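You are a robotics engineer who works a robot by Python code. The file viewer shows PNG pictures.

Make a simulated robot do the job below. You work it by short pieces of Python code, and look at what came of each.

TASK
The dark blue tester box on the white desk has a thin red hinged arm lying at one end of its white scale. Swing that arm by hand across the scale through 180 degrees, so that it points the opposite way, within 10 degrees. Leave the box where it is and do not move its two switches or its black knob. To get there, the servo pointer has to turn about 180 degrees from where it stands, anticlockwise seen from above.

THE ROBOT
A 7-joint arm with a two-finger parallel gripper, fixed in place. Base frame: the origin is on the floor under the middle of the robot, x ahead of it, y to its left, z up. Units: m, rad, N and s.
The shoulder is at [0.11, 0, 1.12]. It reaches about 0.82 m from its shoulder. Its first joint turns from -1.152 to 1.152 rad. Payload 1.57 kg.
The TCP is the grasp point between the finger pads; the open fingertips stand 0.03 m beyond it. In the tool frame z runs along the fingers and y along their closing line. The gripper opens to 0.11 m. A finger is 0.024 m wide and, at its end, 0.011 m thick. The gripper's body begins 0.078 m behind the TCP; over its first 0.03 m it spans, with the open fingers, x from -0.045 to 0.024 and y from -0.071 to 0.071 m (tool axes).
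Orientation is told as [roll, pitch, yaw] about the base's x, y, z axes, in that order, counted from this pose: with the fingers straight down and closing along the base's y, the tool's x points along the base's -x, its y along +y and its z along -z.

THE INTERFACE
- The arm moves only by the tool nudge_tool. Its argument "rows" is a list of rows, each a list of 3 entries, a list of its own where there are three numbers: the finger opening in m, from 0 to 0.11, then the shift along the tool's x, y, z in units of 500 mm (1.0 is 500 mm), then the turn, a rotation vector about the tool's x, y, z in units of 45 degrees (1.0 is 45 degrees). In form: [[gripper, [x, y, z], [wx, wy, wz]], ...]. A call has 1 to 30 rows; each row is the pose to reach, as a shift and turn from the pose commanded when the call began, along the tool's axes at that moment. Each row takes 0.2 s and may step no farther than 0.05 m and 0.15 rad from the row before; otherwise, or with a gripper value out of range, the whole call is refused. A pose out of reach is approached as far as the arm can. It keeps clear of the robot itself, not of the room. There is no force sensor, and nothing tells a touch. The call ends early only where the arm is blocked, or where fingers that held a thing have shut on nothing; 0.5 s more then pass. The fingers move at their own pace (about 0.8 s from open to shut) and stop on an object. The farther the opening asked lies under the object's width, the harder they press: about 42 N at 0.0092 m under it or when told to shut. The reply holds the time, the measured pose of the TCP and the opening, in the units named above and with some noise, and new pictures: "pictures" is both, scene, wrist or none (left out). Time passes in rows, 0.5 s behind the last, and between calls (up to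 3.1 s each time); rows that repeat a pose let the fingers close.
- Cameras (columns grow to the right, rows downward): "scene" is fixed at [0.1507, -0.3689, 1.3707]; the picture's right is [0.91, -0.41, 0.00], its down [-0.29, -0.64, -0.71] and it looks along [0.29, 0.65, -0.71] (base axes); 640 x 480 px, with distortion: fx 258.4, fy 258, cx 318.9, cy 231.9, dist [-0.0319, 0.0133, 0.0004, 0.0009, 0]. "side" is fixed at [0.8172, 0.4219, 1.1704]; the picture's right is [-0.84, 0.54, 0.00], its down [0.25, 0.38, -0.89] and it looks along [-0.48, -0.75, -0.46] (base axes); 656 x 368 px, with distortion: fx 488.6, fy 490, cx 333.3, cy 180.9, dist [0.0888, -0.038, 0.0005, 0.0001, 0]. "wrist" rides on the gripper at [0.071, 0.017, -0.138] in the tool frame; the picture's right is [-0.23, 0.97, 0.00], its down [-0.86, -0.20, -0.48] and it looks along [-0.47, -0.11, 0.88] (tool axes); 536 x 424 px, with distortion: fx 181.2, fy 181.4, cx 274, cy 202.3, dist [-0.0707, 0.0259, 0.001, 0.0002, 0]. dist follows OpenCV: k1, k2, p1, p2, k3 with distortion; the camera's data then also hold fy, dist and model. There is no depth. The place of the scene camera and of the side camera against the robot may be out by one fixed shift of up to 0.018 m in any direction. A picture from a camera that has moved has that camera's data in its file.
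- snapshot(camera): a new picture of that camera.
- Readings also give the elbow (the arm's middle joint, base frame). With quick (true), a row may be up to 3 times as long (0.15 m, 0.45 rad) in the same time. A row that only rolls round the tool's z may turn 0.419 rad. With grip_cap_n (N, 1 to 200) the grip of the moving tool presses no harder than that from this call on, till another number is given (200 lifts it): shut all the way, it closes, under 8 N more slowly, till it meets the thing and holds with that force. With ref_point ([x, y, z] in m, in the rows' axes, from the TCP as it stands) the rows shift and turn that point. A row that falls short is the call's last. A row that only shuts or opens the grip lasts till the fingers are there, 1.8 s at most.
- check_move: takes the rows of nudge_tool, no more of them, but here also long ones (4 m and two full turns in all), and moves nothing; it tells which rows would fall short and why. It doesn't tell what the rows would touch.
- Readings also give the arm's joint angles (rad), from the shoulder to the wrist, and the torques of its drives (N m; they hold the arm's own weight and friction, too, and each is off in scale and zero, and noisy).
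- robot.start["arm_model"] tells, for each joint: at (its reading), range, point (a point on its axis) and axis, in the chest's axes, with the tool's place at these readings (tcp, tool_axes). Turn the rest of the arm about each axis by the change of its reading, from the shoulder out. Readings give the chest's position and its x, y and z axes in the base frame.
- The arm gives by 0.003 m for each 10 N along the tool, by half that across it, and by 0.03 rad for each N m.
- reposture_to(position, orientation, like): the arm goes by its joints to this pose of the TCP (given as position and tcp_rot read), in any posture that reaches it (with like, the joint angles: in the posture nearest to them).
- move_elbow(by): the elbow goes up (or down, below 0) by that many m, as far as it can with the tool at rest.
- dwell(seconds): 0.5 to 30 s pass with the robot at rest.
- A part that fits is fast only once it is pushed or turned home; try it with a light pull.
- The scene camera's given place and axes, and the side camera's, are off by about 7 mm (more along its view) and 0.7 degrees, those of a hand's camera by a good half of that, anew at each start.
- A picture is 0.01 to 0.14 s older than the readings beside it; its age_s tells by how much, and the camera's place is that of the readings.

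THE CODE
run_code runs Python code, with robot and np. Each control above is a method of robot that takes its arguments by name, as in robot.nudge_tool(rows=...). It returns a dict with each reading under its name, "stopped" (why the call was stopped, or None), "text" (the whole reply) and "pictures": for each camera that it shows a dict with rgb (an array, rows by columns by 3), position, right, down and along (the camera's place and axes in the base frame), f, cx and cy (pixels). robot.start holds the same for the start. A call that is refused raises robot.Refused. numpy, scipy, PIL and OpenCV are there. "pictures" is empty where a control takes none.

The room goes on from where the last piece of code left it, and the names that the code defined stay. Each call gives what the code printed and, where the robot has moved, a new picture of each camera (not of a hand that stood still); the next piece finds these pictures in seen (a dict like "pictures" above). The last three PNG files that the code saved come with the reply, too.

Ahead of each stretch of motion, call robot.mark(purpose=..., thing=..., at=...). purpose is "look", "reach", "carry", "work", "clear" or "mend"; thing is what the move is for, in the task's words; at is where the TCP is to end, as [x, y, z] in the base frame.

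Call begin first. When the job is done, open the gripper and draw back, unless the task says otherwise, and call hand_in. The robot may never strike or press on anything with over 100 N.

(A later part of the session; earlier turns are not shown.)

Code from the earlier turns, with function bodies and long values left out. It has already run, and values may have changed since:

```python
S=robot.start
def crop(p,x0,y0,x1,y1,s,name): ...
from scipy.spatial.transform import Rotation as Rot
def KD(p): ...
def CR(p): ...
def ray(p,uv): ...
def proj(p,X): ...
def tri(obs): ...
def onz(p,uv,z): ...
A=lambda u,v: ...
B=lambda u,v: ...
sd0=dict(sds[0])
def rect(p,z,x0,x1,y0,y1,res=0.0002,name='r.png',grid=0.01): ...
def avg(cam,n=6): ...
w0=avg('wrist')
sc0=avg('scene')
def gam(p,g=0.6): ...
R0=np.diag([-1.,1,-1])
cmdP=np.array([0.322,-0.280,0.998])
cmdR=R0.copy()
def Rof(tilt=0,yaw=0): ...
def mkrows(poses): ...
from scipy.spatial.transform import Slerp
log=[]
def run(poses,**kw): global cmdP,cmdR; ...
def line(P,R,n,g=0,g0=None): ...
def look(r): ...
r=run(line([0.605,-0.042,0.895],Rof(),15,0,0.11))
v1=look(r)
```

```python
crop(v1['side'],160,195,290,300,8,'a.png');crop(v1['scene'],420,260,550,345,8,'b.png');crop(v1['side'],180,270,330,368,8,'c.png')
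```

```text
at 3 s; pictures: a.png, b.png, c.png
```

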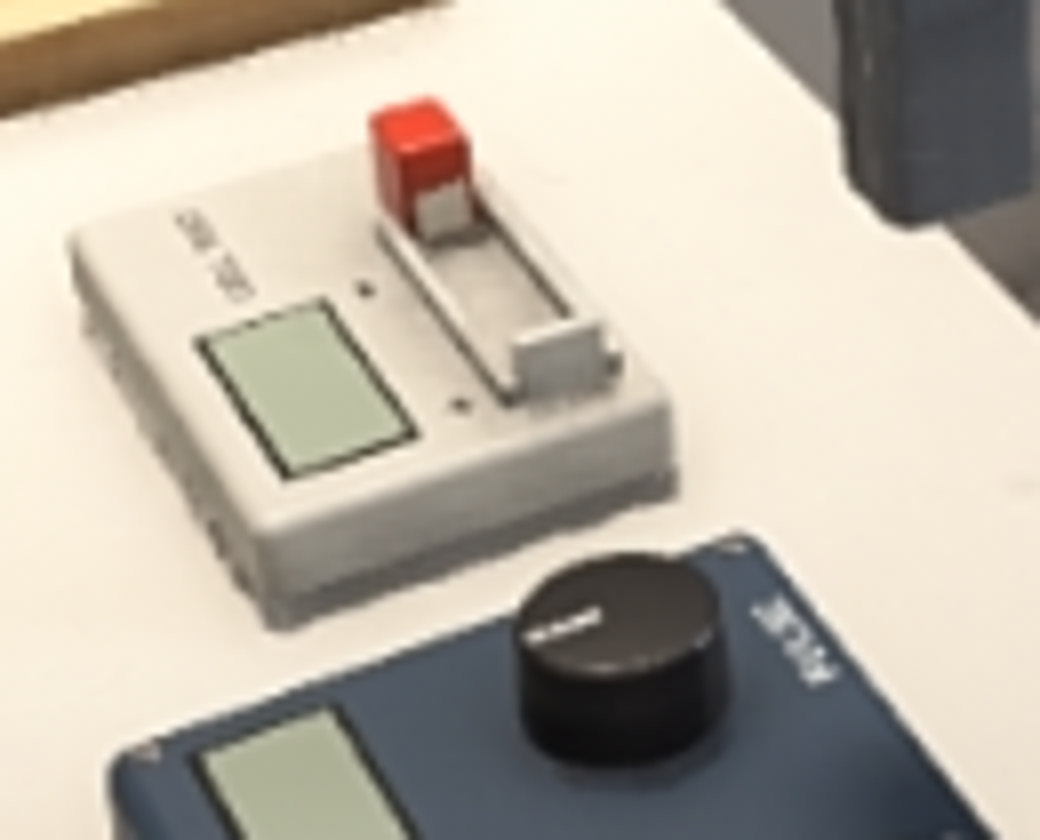

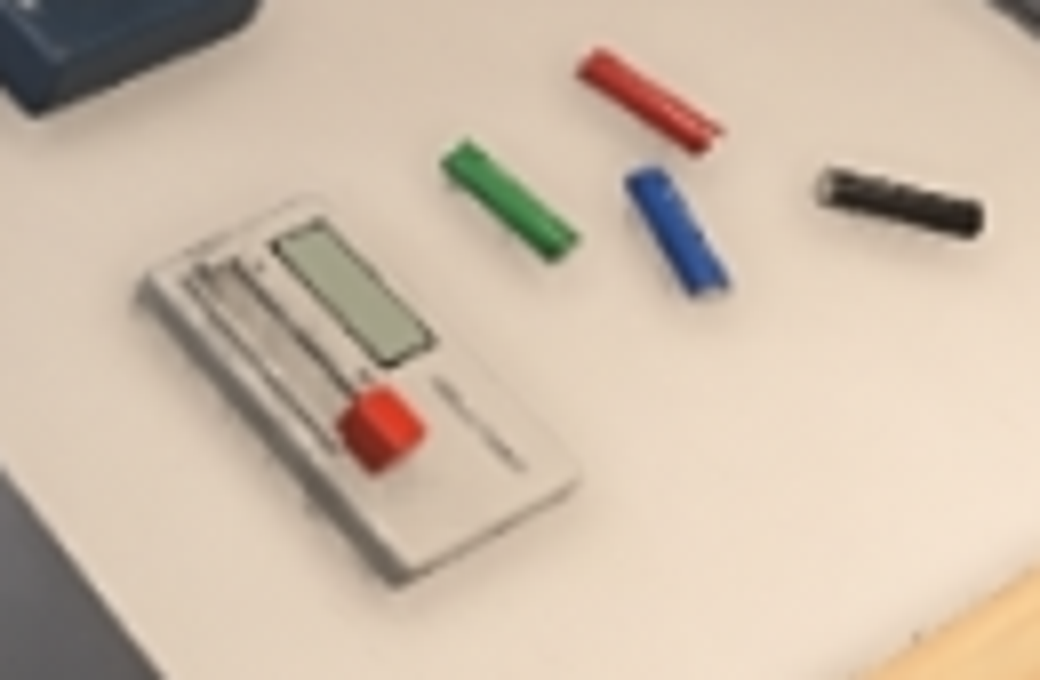

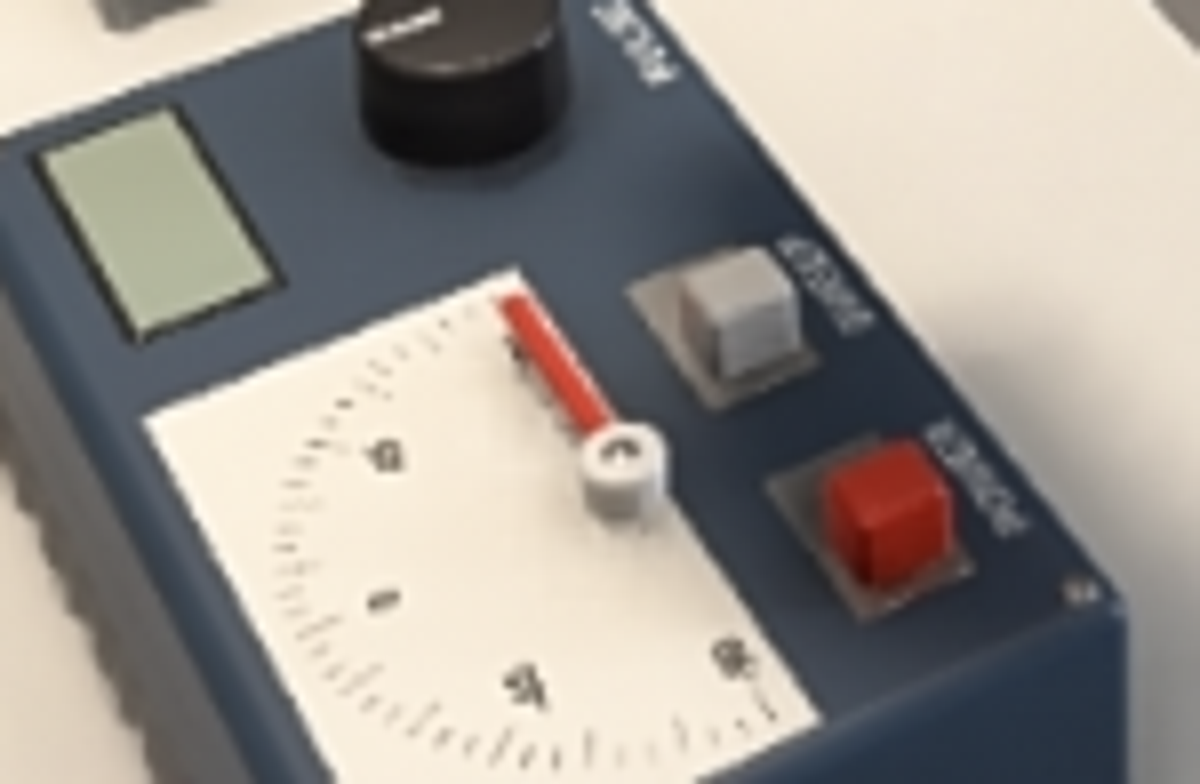

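```python
from scipy.optimize import least_squares
AM=S['arm_model']
def fk(q):
    R=np.eye(3);t=np.zeros(3)
    for i in range(7):
        a=np.array(AM['axis'][i]);a=a/np.linalg.norm(a);p=np.array(AM['point'][i])
        Ri=Rot.from_rotvec(a*(q[i]-AM['at'][i])).as_matrix()
        t=t+R@(p-Ri@p);R=R@Ri
    return R@np.array(AM['tcp'])+t+[.11,0,1.12],R@np.array(AM['tool_axes']).T
def pose(r):
    P,R=fk(r['joint angles']);R2=Rot.from_euler('xyz',r['tcp_rot']).as_matrix()@R0
    return (P+np.array(r['position']))/2,Rot.from_matrix([R,R2]).mean().as_matrix()
print(fk(v1['r']['joint angles'])[0],fk(S['joint angles'])[0])
poses=[pose(S),pose(v1['r'])]
def C(x0,y0,s): return lambda u,v:(x0+(u+.5)/s-.5,y0+(v+.5)/s-.5)
Wt=np.array([.071,.017,-.138]);WR=Rot.from_matrix([CR(w0)@poses[0][1],CR(v1['wrist'])@poses[1][1]]).mean().as_matrix()
obs=[] # cam, pose idx, name, uv, sigma
def add(cam,k,c,d,s=.4):
    for n,uv in d.items(): obs.append((cam,k,n,np.array(c(*uv)),s))
add('side',1,C(180,270,8),dict(p_s1=(516,266),p_s2=(142,419),p_s3=(823,717),p_45=(385,456),p_0=(382,601),p_m45=(525,685),p_m90=(733,659),p_w1=(625,290),p_r1=(765,482),scr1=(1078,590),hub=(622,450),tip=(511,298),wsw=(737,281),rsw=(888,474),knob=(458,14),p_lcd=(155,221)))
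add('side',1,C(160,195,8),dict(scr2=(733,544),l1=(326,297),l2=(420,436),l3=(286,481),l4=(194,341),d1=(365,289),d2=(461,404),red=(420,121)))
add('side',1,C(0,130,4),dict(w1=(864,222),w2=(792,143),w3=(215,390),w4=(185,282),gr=(543,578),bl=(381,571),rb=(270,688),bk=(86,617)),.6)
add('wrist',1,C(230,135,8),dict(p_s1=(498,463),p_s2=(541,700),p_s3=(1017,356),p_s4=(1016,602),p_45=(647,568),p_0=(775,587),p_m45=(888,521),p_m90=(937,399),p_w1=(551,398),p_r1=(792,350),scr1=(1003,156),scr2=(104,349),hub=(769,449),tip=(566,484),wsw=(668,357),rsw=(922,306)))
add('wrist',1,C(20,150,5),dict(l1=(771,268),l2=(907,238),l3=(934,299),l4=(803,328),d1=(762,249),d2=(881,218),red=(650,238),w1=(322,160),w2=(76,217),gr=(977,451)),.6)
add('scene',1,C(370,190,9),dict(p_s1=(480,502),p_s2=(600,450),p_s3=(299,319),p_45=(500,427),tip=(468,462),knob=(550,556),p_lcd=(652,543),rsw=(288,347),wsw=(368,432)),.5)
add('scene',1,C(420,260,8),dict(l1=(388,369),l2=(270,241),l3=(321,217),l4=(439,343),red=(394,420),gr=(511,201),bl=(677,231),rb=(650,101),bk=(900,203)),.5)
add('scene',1,C(450,250,5),dict(w1=(197,594),w2=(403,838),w3=(561,365),w4=(783,555)),.6)
# fingertips: name f(sx,sy,outer) in tool axes
fobs=[]
def addf(cam,k,c,gap,d,s=.5):
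    for n,uv in d.items(): fobs.append((cam,k,n,gap,np.array(c(*uv)),s))
addf('side',0,C(315,0,10),.11,{(-1,-1,0):(210,539),(1,-1,0):(316,523),(-1,1,0):(579,676),(1,1,1):(724,670),(-1,1,1):(615,689)})
addf('wrist',0,C(140,140,4),.11,{(1,1,0):(759,88),(-1,1,0):(766,174),(1,-1,0):(306,190),(-1,-1,0):(334,264)})
addf('scene',0,C(350,270,8),.11,{(1,1,0):(171,333),(-1,1,0):(259,294),(1,-1,0):(505,862),(1,-1,1):(545,918)})
addf('side',1,C(245,130,10),0,{(-1,-1,1):(208,880),(-1,1,1):(276,943),(1,1,1):(446,892)})
addf('scene',1,C(370,190,9),0,{(1,-1,1):(447,422),(-1,-1,1):(503,399)})
def ba(verbose=True):
    names=sorted({o[2] for o in obs});npz=len(poses)
    def unpack(x):
        cams={}
        for i,(n,p) in enumerate((('side',sd0),('scene',sc0))):
            q=dict(p);q['position']=p['position']+x[6*i:6*i+3]+x[18:21];M=Rot.from_rotvec(x[6*i+3:6*i+6]).as_matrix()@CR(p);q['right'],q['down'],q['along']=M
            for k in range(npz):cams[n,k]=q
        ps=[]
        for k,(P,R) in enumerate(poses):
            P=P+x[25+6*k:28+6*k];R=Rot.from_rotvec(x[28+6*k:31+6*k]).as_matrix()@R;ps.append((P,R))
            q=dict(w0);q['position']=P+R@(Wt+x[12:15]);q['right'],q['down'],q['along']=Rot.from_rotvec(x[15:18]).as_matrix()@WR@R.T;cams['wrist',k]=q
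        return cams,ps,dict(zip(names,x[25+6*npz:].reshape(-1,3)))
    def res(x):
        cams,ps,pts=unpack(x);r=[]
        for c,k,n,uv,s in obs:r+=list((proj(cams[c,k],pts[n])[0]-uv)/s)
        for c,k,n,g,uv,s in fobs:
            X=ps[k][0]+ps[k][1]@np.array([n[0]*x[22],n[1]*(g/2+n[2]*x[23]),x[24]]);r+=list((proj(cams[c,k],X)[0]-uv)/s)
        r+=[(pts[n][2]-x[21])/.0003 for n in names if n.startswith('p_')]
        r+=list(x[:21]/np.repeat([.006,.01,.006,.01,.003,.006,.01],3))
        r+=[(x[22]-.012)/.001,(x[23]-.011)/.001,(x[24]-.03)/.0003]
        r+=list(x[25:25+6*npz]/np.tile(np.repeat([.0005,.0015],3),npz))
        return np.array(r)
    x0=np.r_[np.zeros(21),.777,.012,.011,.03,np.zeros(6*npz),np.zeros(3*len(names))]
    cams,_,_=unpack(x0)
    x0[25+6*npz:]=np.concatenate([next(onz(cams[o[0],o[1]],o[3],.77) for o in obs if o[2]==n) for n in names])
    s=least_squares(res,x0,x_scale=.001,loss='soft_l1',f_scale=2)
    cov=np.linalg.pinv(s.jac.T@s.jac);cams,ps,pts=unpack(s.x)
    print('cost',s.cost,'n',len(s.fun)-len(x0),'cam',s.x[:21].reshape(-1,3),'ztop',s.x[21],'+-',cov[21,21]**.5,'finger',s.x[22:25])
    for i,o in enumerate(obs+fobs):
        if np.abs(s.fun[2*i:2*i+2]).max()>2:print('res',o[:3],s.fun[2*i:2*i+2])
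    for n in names:
        if n.startswith('p_') or n in('hub','tip','wsw','rsw','knob','gr','w1','w3'):print(n,pts[n])
    return cams,ps,pts,s.x
cams,ps,pts,xx=ba()
```

```text
[ 0.6048 -0.042   0.8939] [ 0.322  -0.2799  0.9971]
cost 25.771336077699765 n 107 cam [[ 0.0025 -0.0027  0.0038]
 [ 0.0067 -0.0027  0.0073]
 [-0.0034 -0.0002 -0.0047]
 [ 0.0046 -0.0081  0.0018]
 [-0.0037 -0.0002  0.0057]
 [ 0.0005  0.0011  0.0015]
 [-0.0024 -0.0085 -0.002 ]] ztop 0.7720336724842884 +- 0.0010446177480071886 finger [0.011  0.0096 0.03  ]
gr [ 0.7488 -0.2006  0.7376]
hub [0.6652 0.0234 0.7799]
knob [ 0.6515 -0.0662  0.7893]
p_0 [0.7006 0.0234 0.772 ]
p_45 [ 0.6904 -0.0015  0.772 ]
p_lcd [ 0.7014 -0.066   0.772 ]
p_m45 [0.6903 0.047  0.772 ]
p_m90 [0.6657 0.0578 0.772 ]
p_r1 [0.6485 0.0315 0.7721]
p_s1 [ 0.6601 -0.027   0.7721]
p_s2 [ 0.7165 -0.027   0.772 ]
p_s3 [0.6601 0.0729 0.7721]
p_s4 [0.715  0.0723 0.772 ]
p_w1 [ 0.6486 -0.0142  0.772 ]
rsw [0.6394 0.0518 0.7854]
tip [ 0.6652 -0.015   0.7777]
w1 [ 0.5699 -0.3681  0.751 ]
w3 [ 0.8272 -0.3682  0.7505]
wsw [0.6397 0.0067 0.785 ]
at 3 s; pictures: none, as the robot has not moved
```

```python
print(ps)
robot.mark(purpose='reach',thing='thin red hinged arm of the tester box',at=[0.648,-0.0155,0.805])
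r=run(line([0.648,-0.0155,0.828],Rof(),6))
v2=look(r);poses.append(pose(r));print(poses[-1])
crop(gam(v2['wrist'],.8),200,100,380,230,6,'a.png');crop(gam(v2['side'],.8),215,240,315,345,10,'b.png');crop(gam(v2['scene'],.7),380,205,470,285,12,'c.png')
```

```text
[(array([ 0.3226, -0.2799,  0.9975]), array([[-1.    ,  0.0001, -0.0002],
       [ 0.0001,  1.    ,  0.0006],
       [ 0.0002,  0.0006, -1.    ]])), (array([ 0.6042, -0.0424,  0.8939]), array([[-1.    , -0.0028, -0.0038],
       [-0.0028,  1.    , -0.0011],
       [ 0.0038, -0.0011, -1.    ]]))]
t: 5.0
position: [0.6469, -0.0151, 0.8266]
tcp_rot: [-0.001, 0.002, 0.003]
finger_gap: 0.0003
joint angles: [-0.038, 1.267, 0.051, 0.981, -0.063, 0.899, 0.091]
joint torques: [0.03, -13.06, -0.46, -3.23, -0.36, 0.0, -0.03]
elbow: [0.438, 0.0133, 1.195]
joints allow a turn about the tool's z of: [3.316, -3.665]
chest position: [0.1102, -0.0002, 1.1197]
chest axes: [[1.0, 0.0, 0.0], [0.0, 1.0, 0.0], [0.0, 0.0, 1.0]]
cmd [ 0.648  -0.0155  0.828 ] stopped None
(array([ 0.6475, -0.0151,  0.8266]), array([[-1.    , -0.0023, -0.0031],
       [-0.0023,  1.    , -0.0009],
       [ 0.0031, -0.0009, -1.    ]]))
at 5 s; pictures: scene, wrist, side, a.png, b.png, c.png
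```

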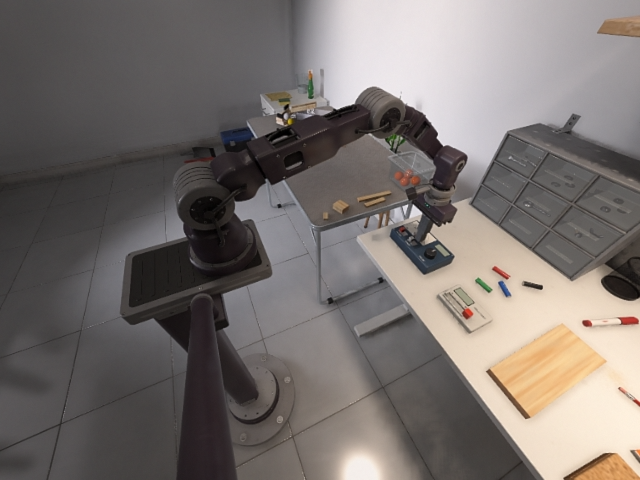

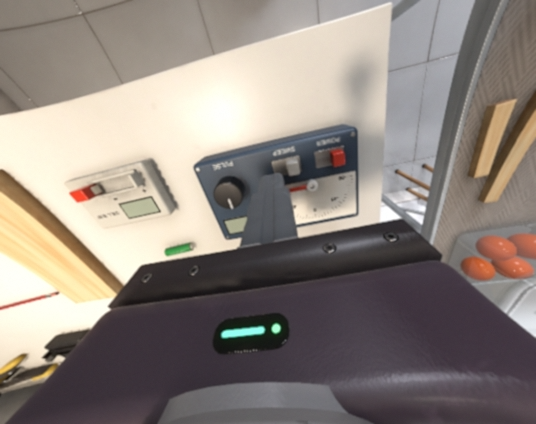

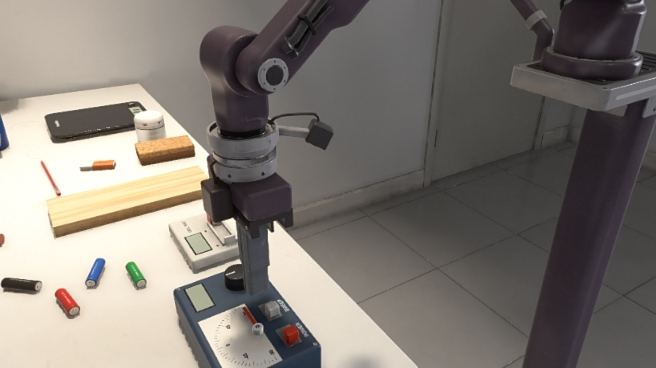

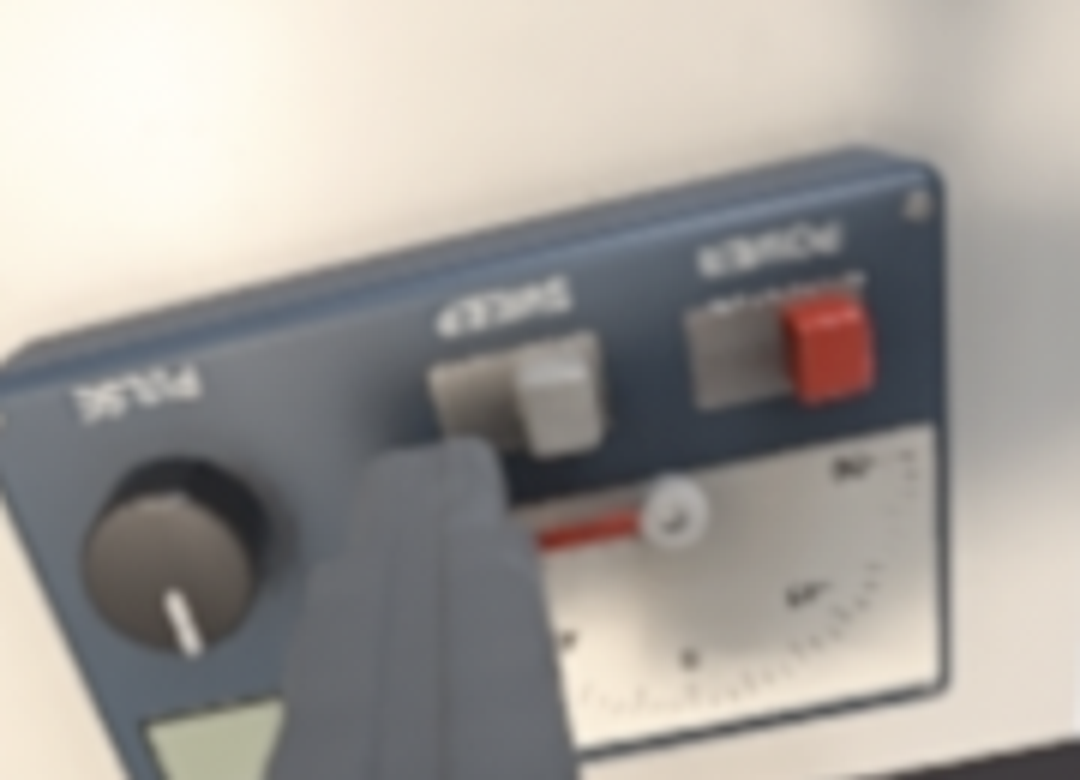

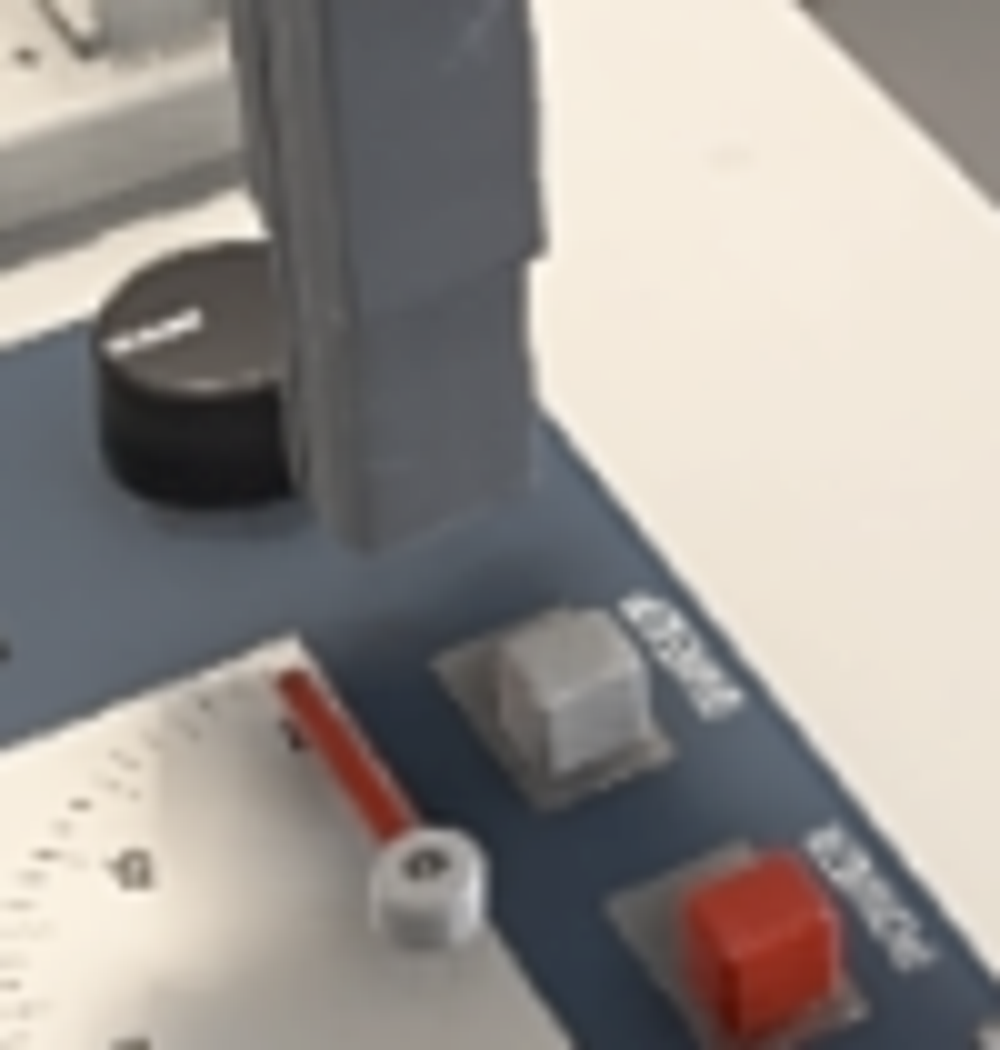

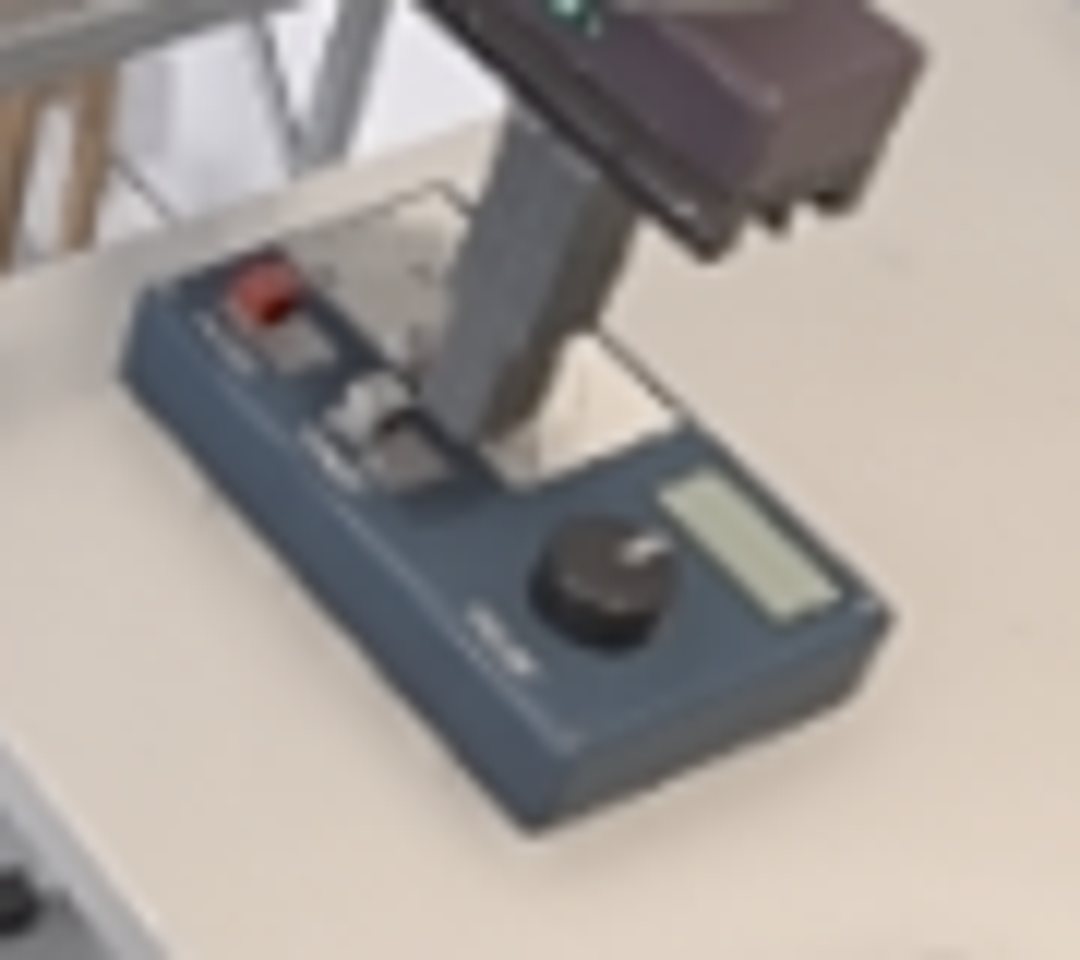

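```python
add('wrist',2,C(200,100,6),dict(p_s3=(933,421),p_s4=(936,683),p_0=(690,659),p_m45=(807,594),p_m90=(852,467),p_r1=(694,412),scr1=(917,207),hub=(675,517),wsw=(566,417),rsw=(835,362),knob=(169,573)))
addf('wrist',2,C(200,100,6),0,{(1,1,1):(495,433),(1,-1,1):(369,459)})
addf('side',2,C(215,240,10),0,{(-1,1,1):(361,560),(1,1,1):(531,490),(-1,-1,1):(288,474)})
addf('scene',2,C(380,205,12),0,{(1,-1,1):(470,447),(-1,-1,1):(535,415)})
cams,ps,pts,xx=ba()
print(ps[-1])
sdc=dict(cams['side',2],rgb=v2['side']['rgb']);wc=dict(cams['wrist',2],rgb=v2['wrist']['rgb'])
rect(sdc,pts['wsw'][2],.61,.72,-.05,.08,res=.000125,name='a.png');rect(wc,pts['wsw'][2],.61,.72,-.05,.08,res=.000125,name='b.png');
rect(dict(sdc,rgb=sd0['rgb']),pts['tip'][2],.61,.72,-.05,.08,res=.000125,name='c.png');
```

```text
cost 43.52125943234845 n 143 cam [[ 0.0024 -0.0025  0.0028]
 [ 0.0048 -0.003   0.0081]
 [-0.0033 -0.0004 -0.0039]
 [ 0.0045 -0.0071  0.001 ]
 [-0.0036 -0.0007  0.005 ]
 [-0.0015 -0.0004  0.002 ]
 [-0.0022 -0.0085 -0.0028]] ztop 0.7716442070449749 +- 0.0007376120958107752 finger [0.0111 0.0097 0.03  ]
res ('scene', 1, 'rsw') [ 2.0675 -0.7662]
res ('scene', 1, 'wsw') [ 2.0307 -1.1002]
res ('wrist', 0, (-1, -1, 0)) [2.63  0.301]
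res ('wrist', 2, (1, 1, 1)) [-2.4718  1.0183]
res ('side', 2, (1, 1, 1)) [2.3014 0.8501]
gr [ 0.7483 -0.2004  0.7372]
hub [0.6649 0.0235 0.7793]
knob [ 0.6512 -0.0659  0.7889]
p_0 [0.7002 0.0236 0.7716]
p_45 [ 0.6902 -0.0013  0.7716]
p_lcd [ 0.7011 -0.0657  0.7716]
p_m45 [0.6901 0.0475 0.7717]
p_m90 [0.6654 0.058  0.7716]
p_r1 [0.6485 0.0311 0.7716]
p_s1 [ 0.6598 -0.0269  0.7717]
p_s2 [ 0.7162 -0.0268  0.7716]
p_s3 [0.6598 0.0731 0.7717]
p_s4 [0.7162 0.0727 0.7716]
p_w1 [ 0.6484 -0.014   0.7717]
rsw [0.6397 0.0521 0.7853]
tip [ 0.665  -0.0148  0.7773]
w1 [ 0.5695 -0.368   0.7509]
w3 [ 0.8267 -0.368   0.7501]
wsw [0.6398 0.0072 0.7849]
(array([ 0.6475, -0.0153,  0.8269]), array([[-1.    , -0.0031, -0.0034],
       [-0.0031,  1.    , -0.0009],
       [ 0.0034, -0.0009, -1.    ]]))
at 5 s; pictures: a.png, b.png, c.png
```

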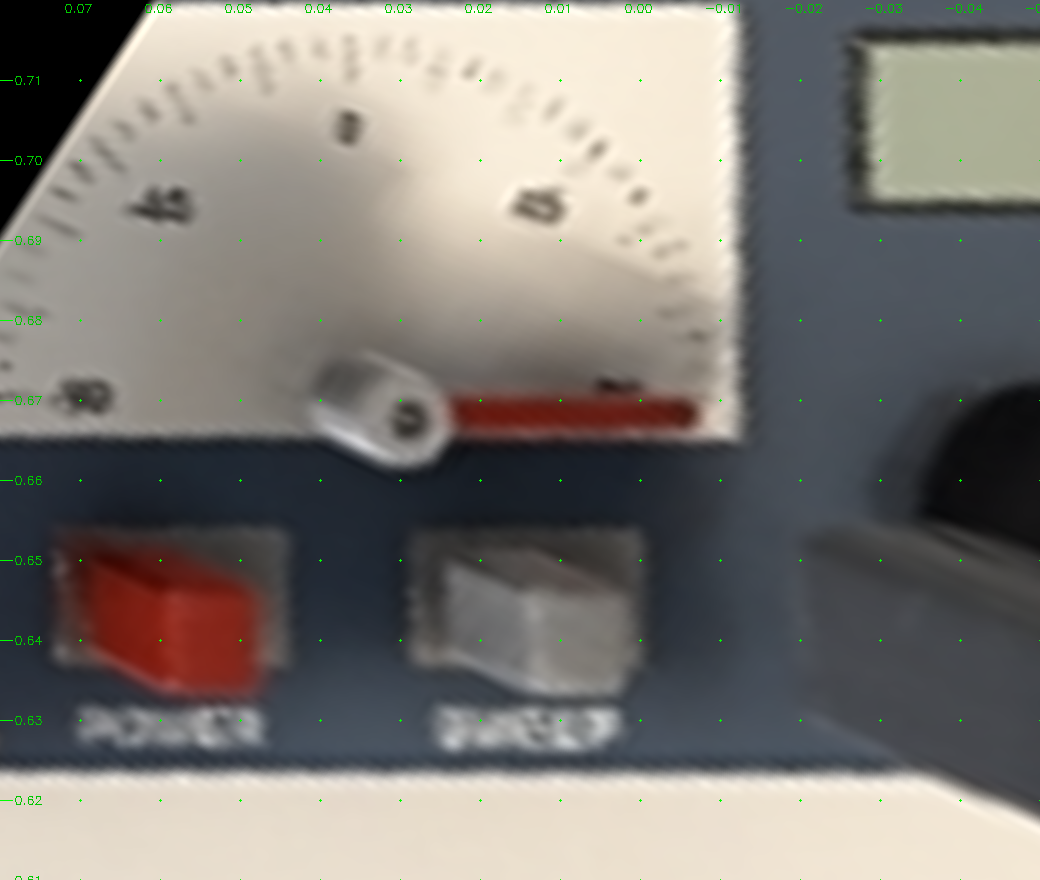

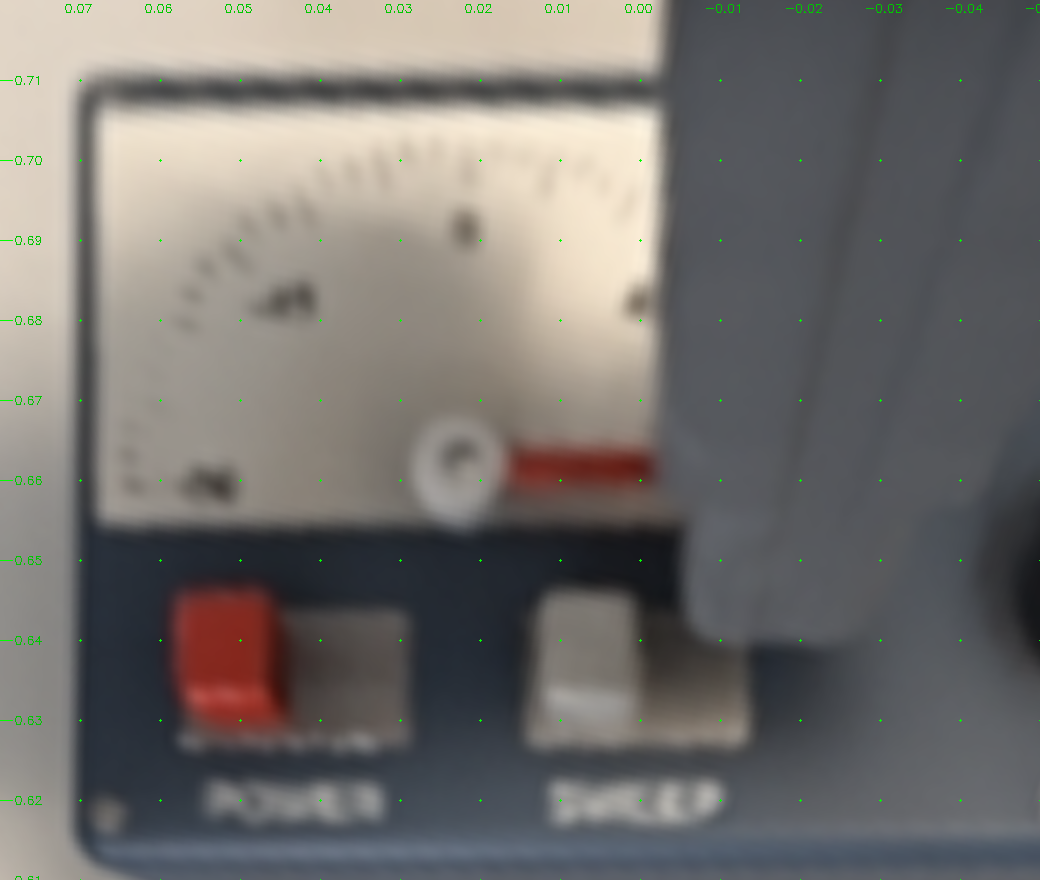

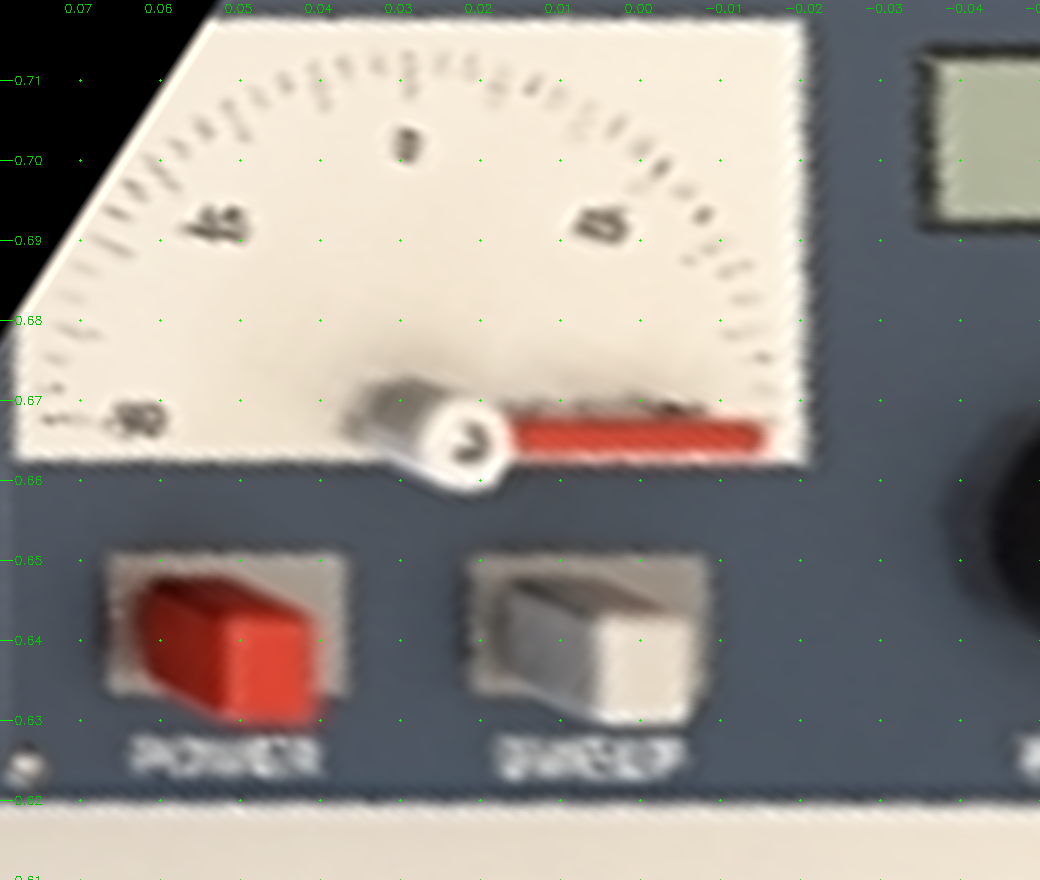

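```python
robot.mark(purpose='reach',thing='thin red hinged arm of the tester box',at=[0.648,-0.0155,0.804])
r=run(line([0.6485,-0.0155,0.8053],Rof(),5))
v3=look(r);poses.append(pose(r));print(poses[-1])
crop(gam(v3['wrist'],.8),200,100,380,230,6,'a.png');crop(gam(v3['side'],.8),215,250,315,355,10,'b.png');crop(gam(v3['scene'],.7),380,205,470,285,12,'c.png')
```

```text
t: 6.4
position: [0.6483, -0.0156, 0.8044]
tcp_rot: [0.001, 0.002, 0.003]
finger_gap: 0.0003
joint angles: [-0.038, 1.318, 0.051, 0.958, -0.066, 0.869, 0.093]
joint torques: [-0.4, -13.06, -0.4, -3.17, -0.41, -0.03, 0.02]
elbow: [0.4431, 0.0154, 1.1792]
joints allow a turn about the tool's z of: [3.316, -3.665]
chest position: [0.1102, -0.0002, 1.1197]
chest axes: [[1.0, 0.0, 0.0], [0.0, 1.0, 0.0], [0.0, 0.0, 1.0]]
cmd [ 0.6485 -0.0155  0.8053] stopped None
(array([ 0.6483, -0.0155,  0.8042]), array([[-1.    , -0.0017, -0.0021],
       [-0.0017,  1.    , -0.0001],
       [ 0.0021, -0.0001, -1.    ]]))
at 6 s; pictures: scene, wrist, side, a.png, b.png, c.png
```

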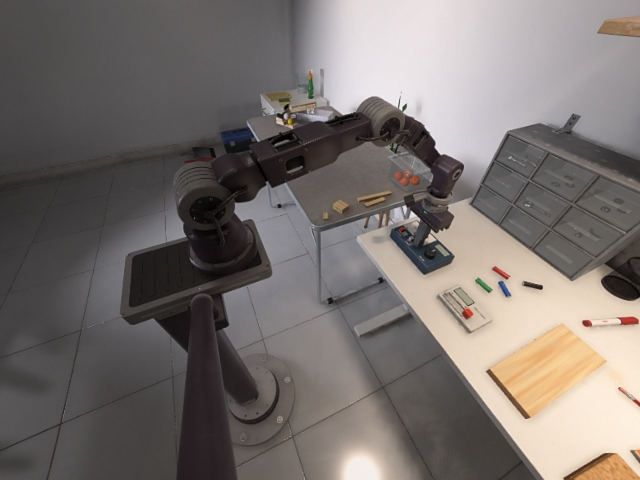

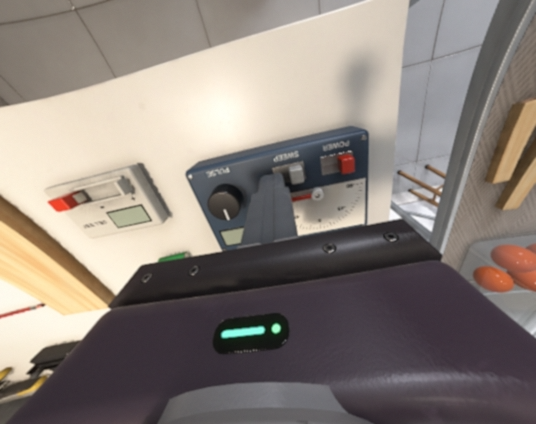

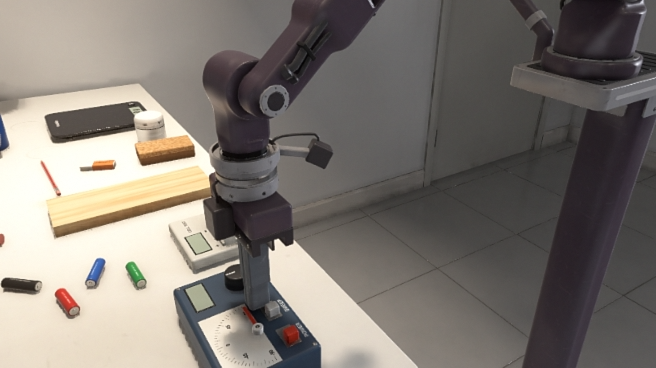

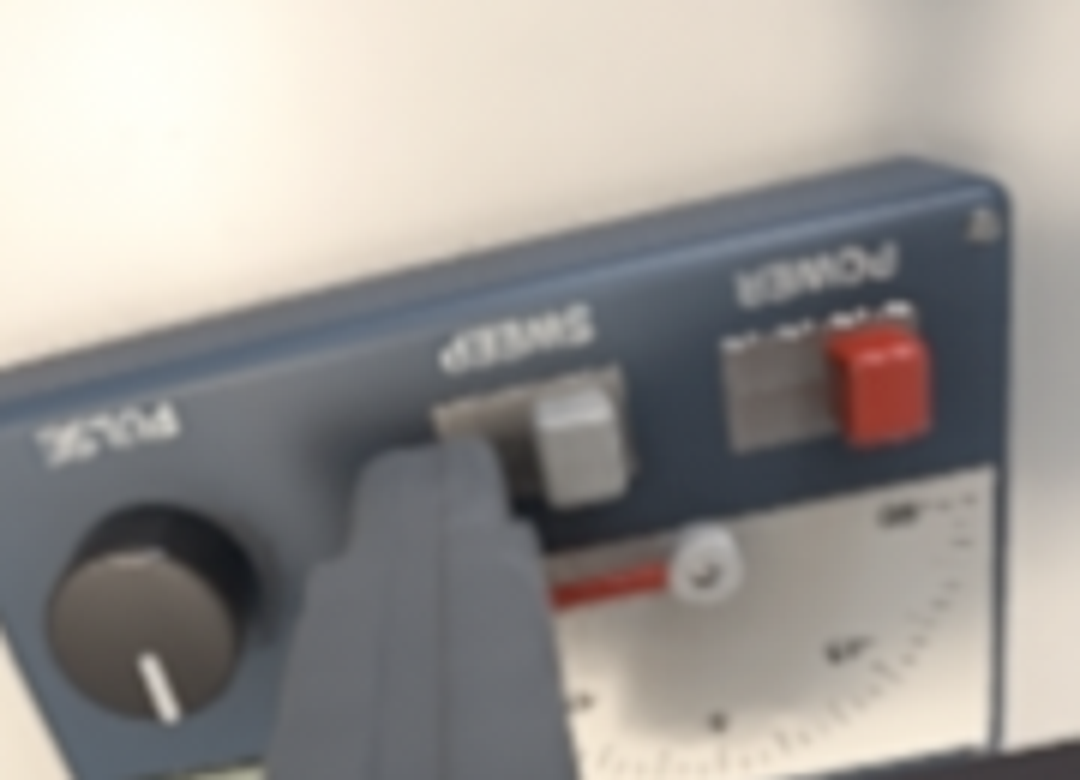

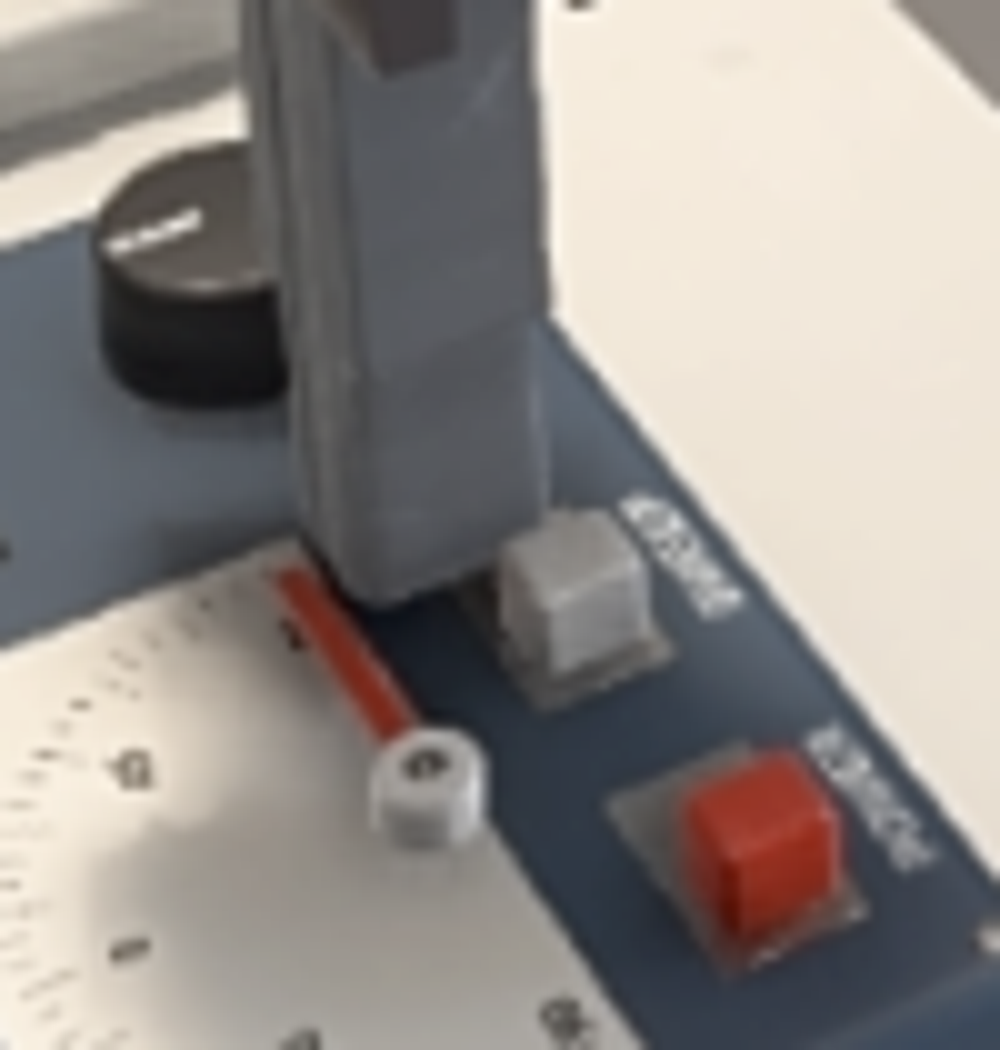

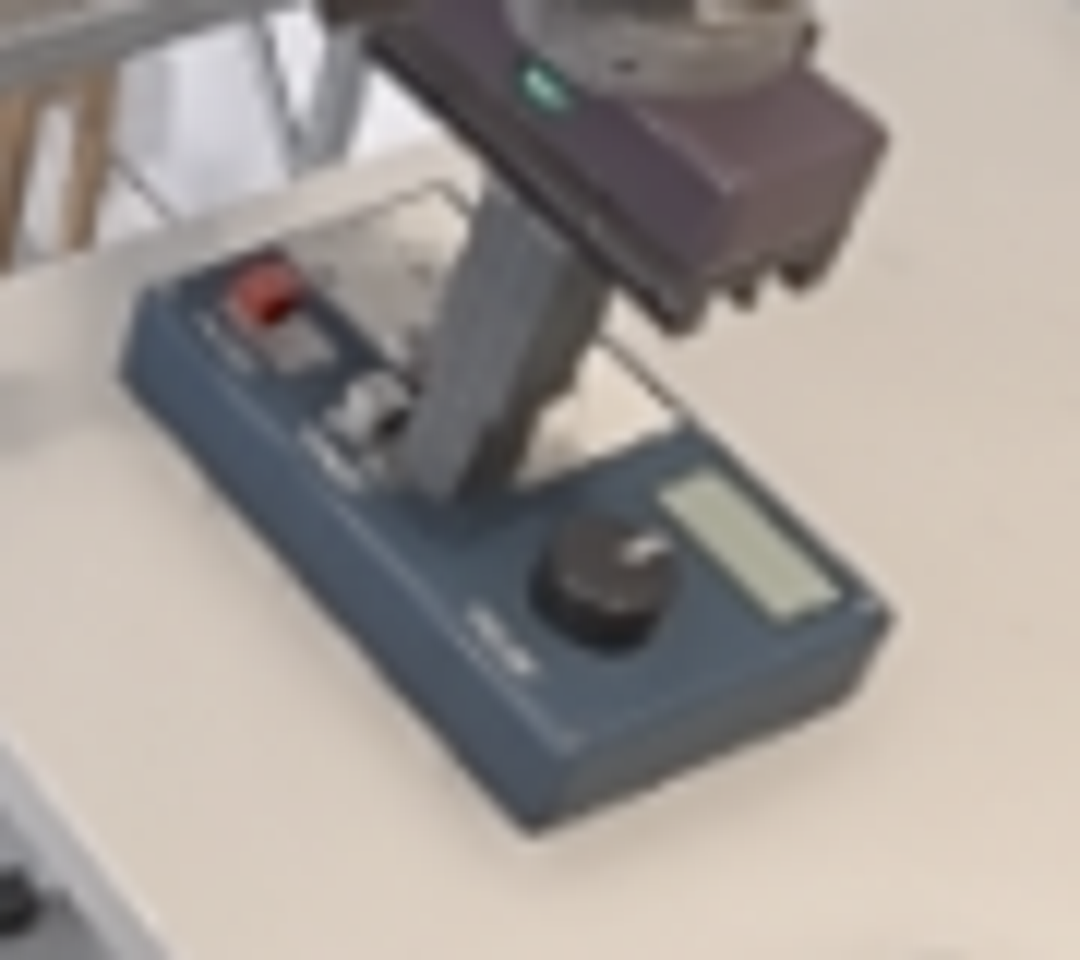

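```python
H=np.array([.6651,.0233]);bias=np.array([.0003,0,.0011])
ct=np.array([-.0112,.0100,.03]);corn=np.array([[-.012,.011,.03],[.012,.011,.03],[.012,-.011,.03],[-.012,-.011,.03]])
def arc(a,rc=.0285,zlow=.7739):
    th=np.radians(a-90);er=np.array([np.cos(th),np.sin(th)]);et=np.array([-er[1],er[0]])
    yaw=(a+7)/187*120
    tilt=np.interp(a,[-7,10,45,80,110,150,180],[0,0,2.5,5.2,6,5.5,4])
    R=Rof(tilt,yaw);c=H+rc*er-.0018*et
    P=np.r_[c,0]-R@ct;P[2]=zlow-(corn@R.T)[:,2].min()
    return (0,P+bias,R)
def boxd(p,c,h): return np.linalg.norm(np.maximum(np.abs(p-c)-h,0),axis=1).min()
for a in [-7,0,10,20,30,45,60,90,120,150,170,180]:
    _,P,R=arc(a);P=P-bias;c=P+corn@R.T
    e=np.concatenate([np.linspace(c[i],c[(i+1)%4],20) for i in range(4)])[:,:2]
    w=P-R[:,2]*.237-[.11,0,1.12]
    print(a,P,'cz %.4f wsw %.4f rsw %.4f knob %.4f hub %.4f wrist %.3f'%(c[0,2],boxd(e,pts['wsw'][:2],[.007,.006]),boxd(e,pts['rsw'][:2],[.007,.006]),np.linalg.norm(e-pts['knob'][:2],axis=1).min()-.017,np.linalg.norm(e-H,axis=1).min()-.006,np.linalg.norm(w)))
print(robot.check_move(rows=mkrows([arc(a) for a in np.linspace(-4,180,28)]))['text'])
```

```text
-7 [ 0.6486 -0.0148  0.8039] cz 0.7739 wsw 0.0049 rsw 0.0499 knob 0.0231 hub 0.0214 wrist 0.545
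0 [ 0.6529 -0.016   0.8039] cz 0.7739 wsw 0.0067 rsw 0.0514 knob 0.0215 hub 0.0215 wrist 0.549
10 [ 0.6592 -0.017   0.8039] cz 0.7739 wsw 0.0092 rsw 0.0533 knob 0.0188 hub 0.0215 wrist 0.555
20 [ 0.6651 -0.017   0.8041] cz 0.7742 wsw 0.0119 rsw 0.0548 knob 0.0184 hub 0.0216 wrist 0.558
30 [ 0.6708 -0.0159  0.8043] cz 0.7744 wsw 0.0151 rsw 0.0558 knob 0.0207 hub 0.0215 wrist 0.561
45 [ 0.6788 -0.0126  0.8046] cz 0.7748 wsw 0.0206 rsw 0.0564 knob 0.0280 hub 0.0213 wrist 0.564
60 [ 0.6856 -0.0075  0.8049] cz 0.7750 wsw 0.0260 rsw 0.0560 knob 0.0379 hub 0.0208 wrist 0.566
90 [0.6944 0.0069 0.8052] cz 0.7750 wsw 0.0352 rsw 0.0520 knob 0.0569 hub 0.0191 wrist 0.567
120 [0.6958 0.0234 0.805 ] cz 0.7743 wsw 0.0395 rsw 0.0441 knob 0.0695 hub 0.0164 wrist 0.568
150 [0.6899 0.0379 0.805 ] cz 0.7739 wsw 0.0390 rsw 0.0331 knob 0.0789 hub 0.0130 wrist 0.564
170 [0.6831 0.0448 0.805 ] cz 0.7739 wsw 0.0371 rsw 0.0239 knob 0.0826 hub 0.0102 wrist 0.562
180 [0.679  0.0471 0.8049] cz 0.7739 wsw 0.0357 rsw 0.0189 knob 0.0836 hub 0.0088 wrist 0.560
every row is in reach
at 6 s; pictures: scene, wrist, side
```

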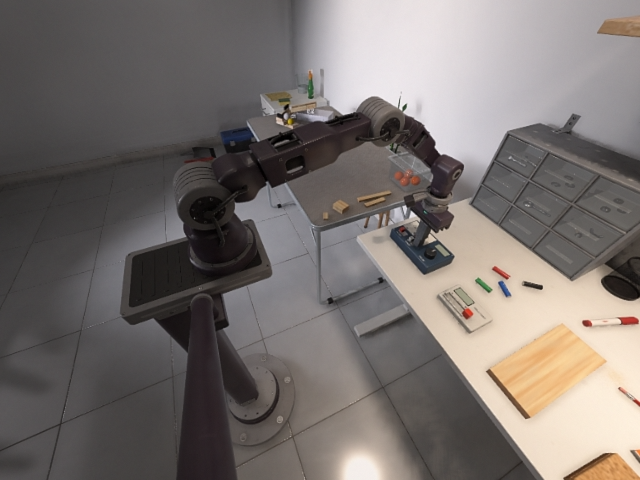

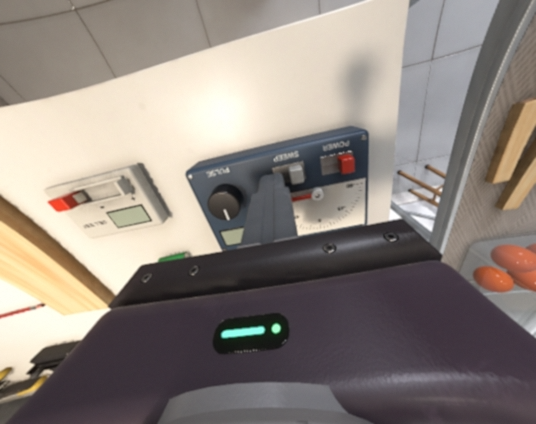

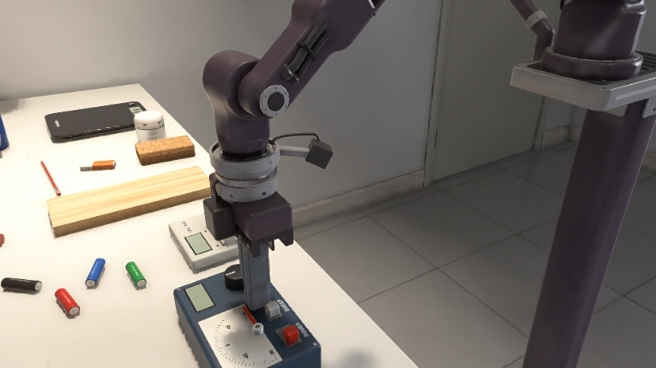

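```python
robot.mark(purpose='work',thing='thin red hinged arm, swung across the white scale',at=(arc(180)[1]-bias).round(4).tolist())
angs=[-4.5,-1,3,8,14,20,26,32,38,44,50,56,62,67,70]
r=run([arc(a) for a in angs])
v4=look(r);poses.append(pose(r));print(poses[-1],cmdR)
def show(v):
    crop(gam(v['wrist'],.8),190,100,370,240,6,'a.png');crop(gam(v['side'],.8),190,263,325,368,8,'b.png')
    rect(dict(sdc,rgb=v['side']['rgb']),pts['tip'][2],.61,.72,-.05,.08,res=.000125,name='c.png')
show(v4)
```

```text
t: 9.7
position: [0.6898, -0.004, 0.8065]
tcp_rot: [-0.062, -0.05, 0.864]
finger_gap: 0.0003
joint angles: [0.002, 1.396, 0.246, 0.777, -0.312, 0.918, -0.646]
joint torques: [-0.54, -13.52, 0.06, -3.43, -0.41, -0.19, 0.02]
elbow: [0.445, 0.008, 1.1526]
joints allow a turn about the tool's z of: [4.014, -2.618]
chest position: [0.1102, -0.0002, 1.1197]
chest axes: [[1.0, 0.0, 0.0], [0.0, 1.0, 0.0], [0.0, 0.0, 1.0]]
cmd [ 0.6896 -0.0032  0.8062] stopped None
(array([ 0.6895, -0.0037,  0.8063]), array([[-0.6489, -0.7568,  0.0784],
       [-0.7592,  0.6508, -0.002 ],
       [-0.0495, -0.0609, -0.9969]])) [[-0.6487 -0.7571  0.0772]
 [-0.7594  0.6506  0.    ]
 [-0.0502 -0.0586 -0.997 ]]
at 10 s; pictures: scene, wrist, side, a.png, b.png, c.png
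```

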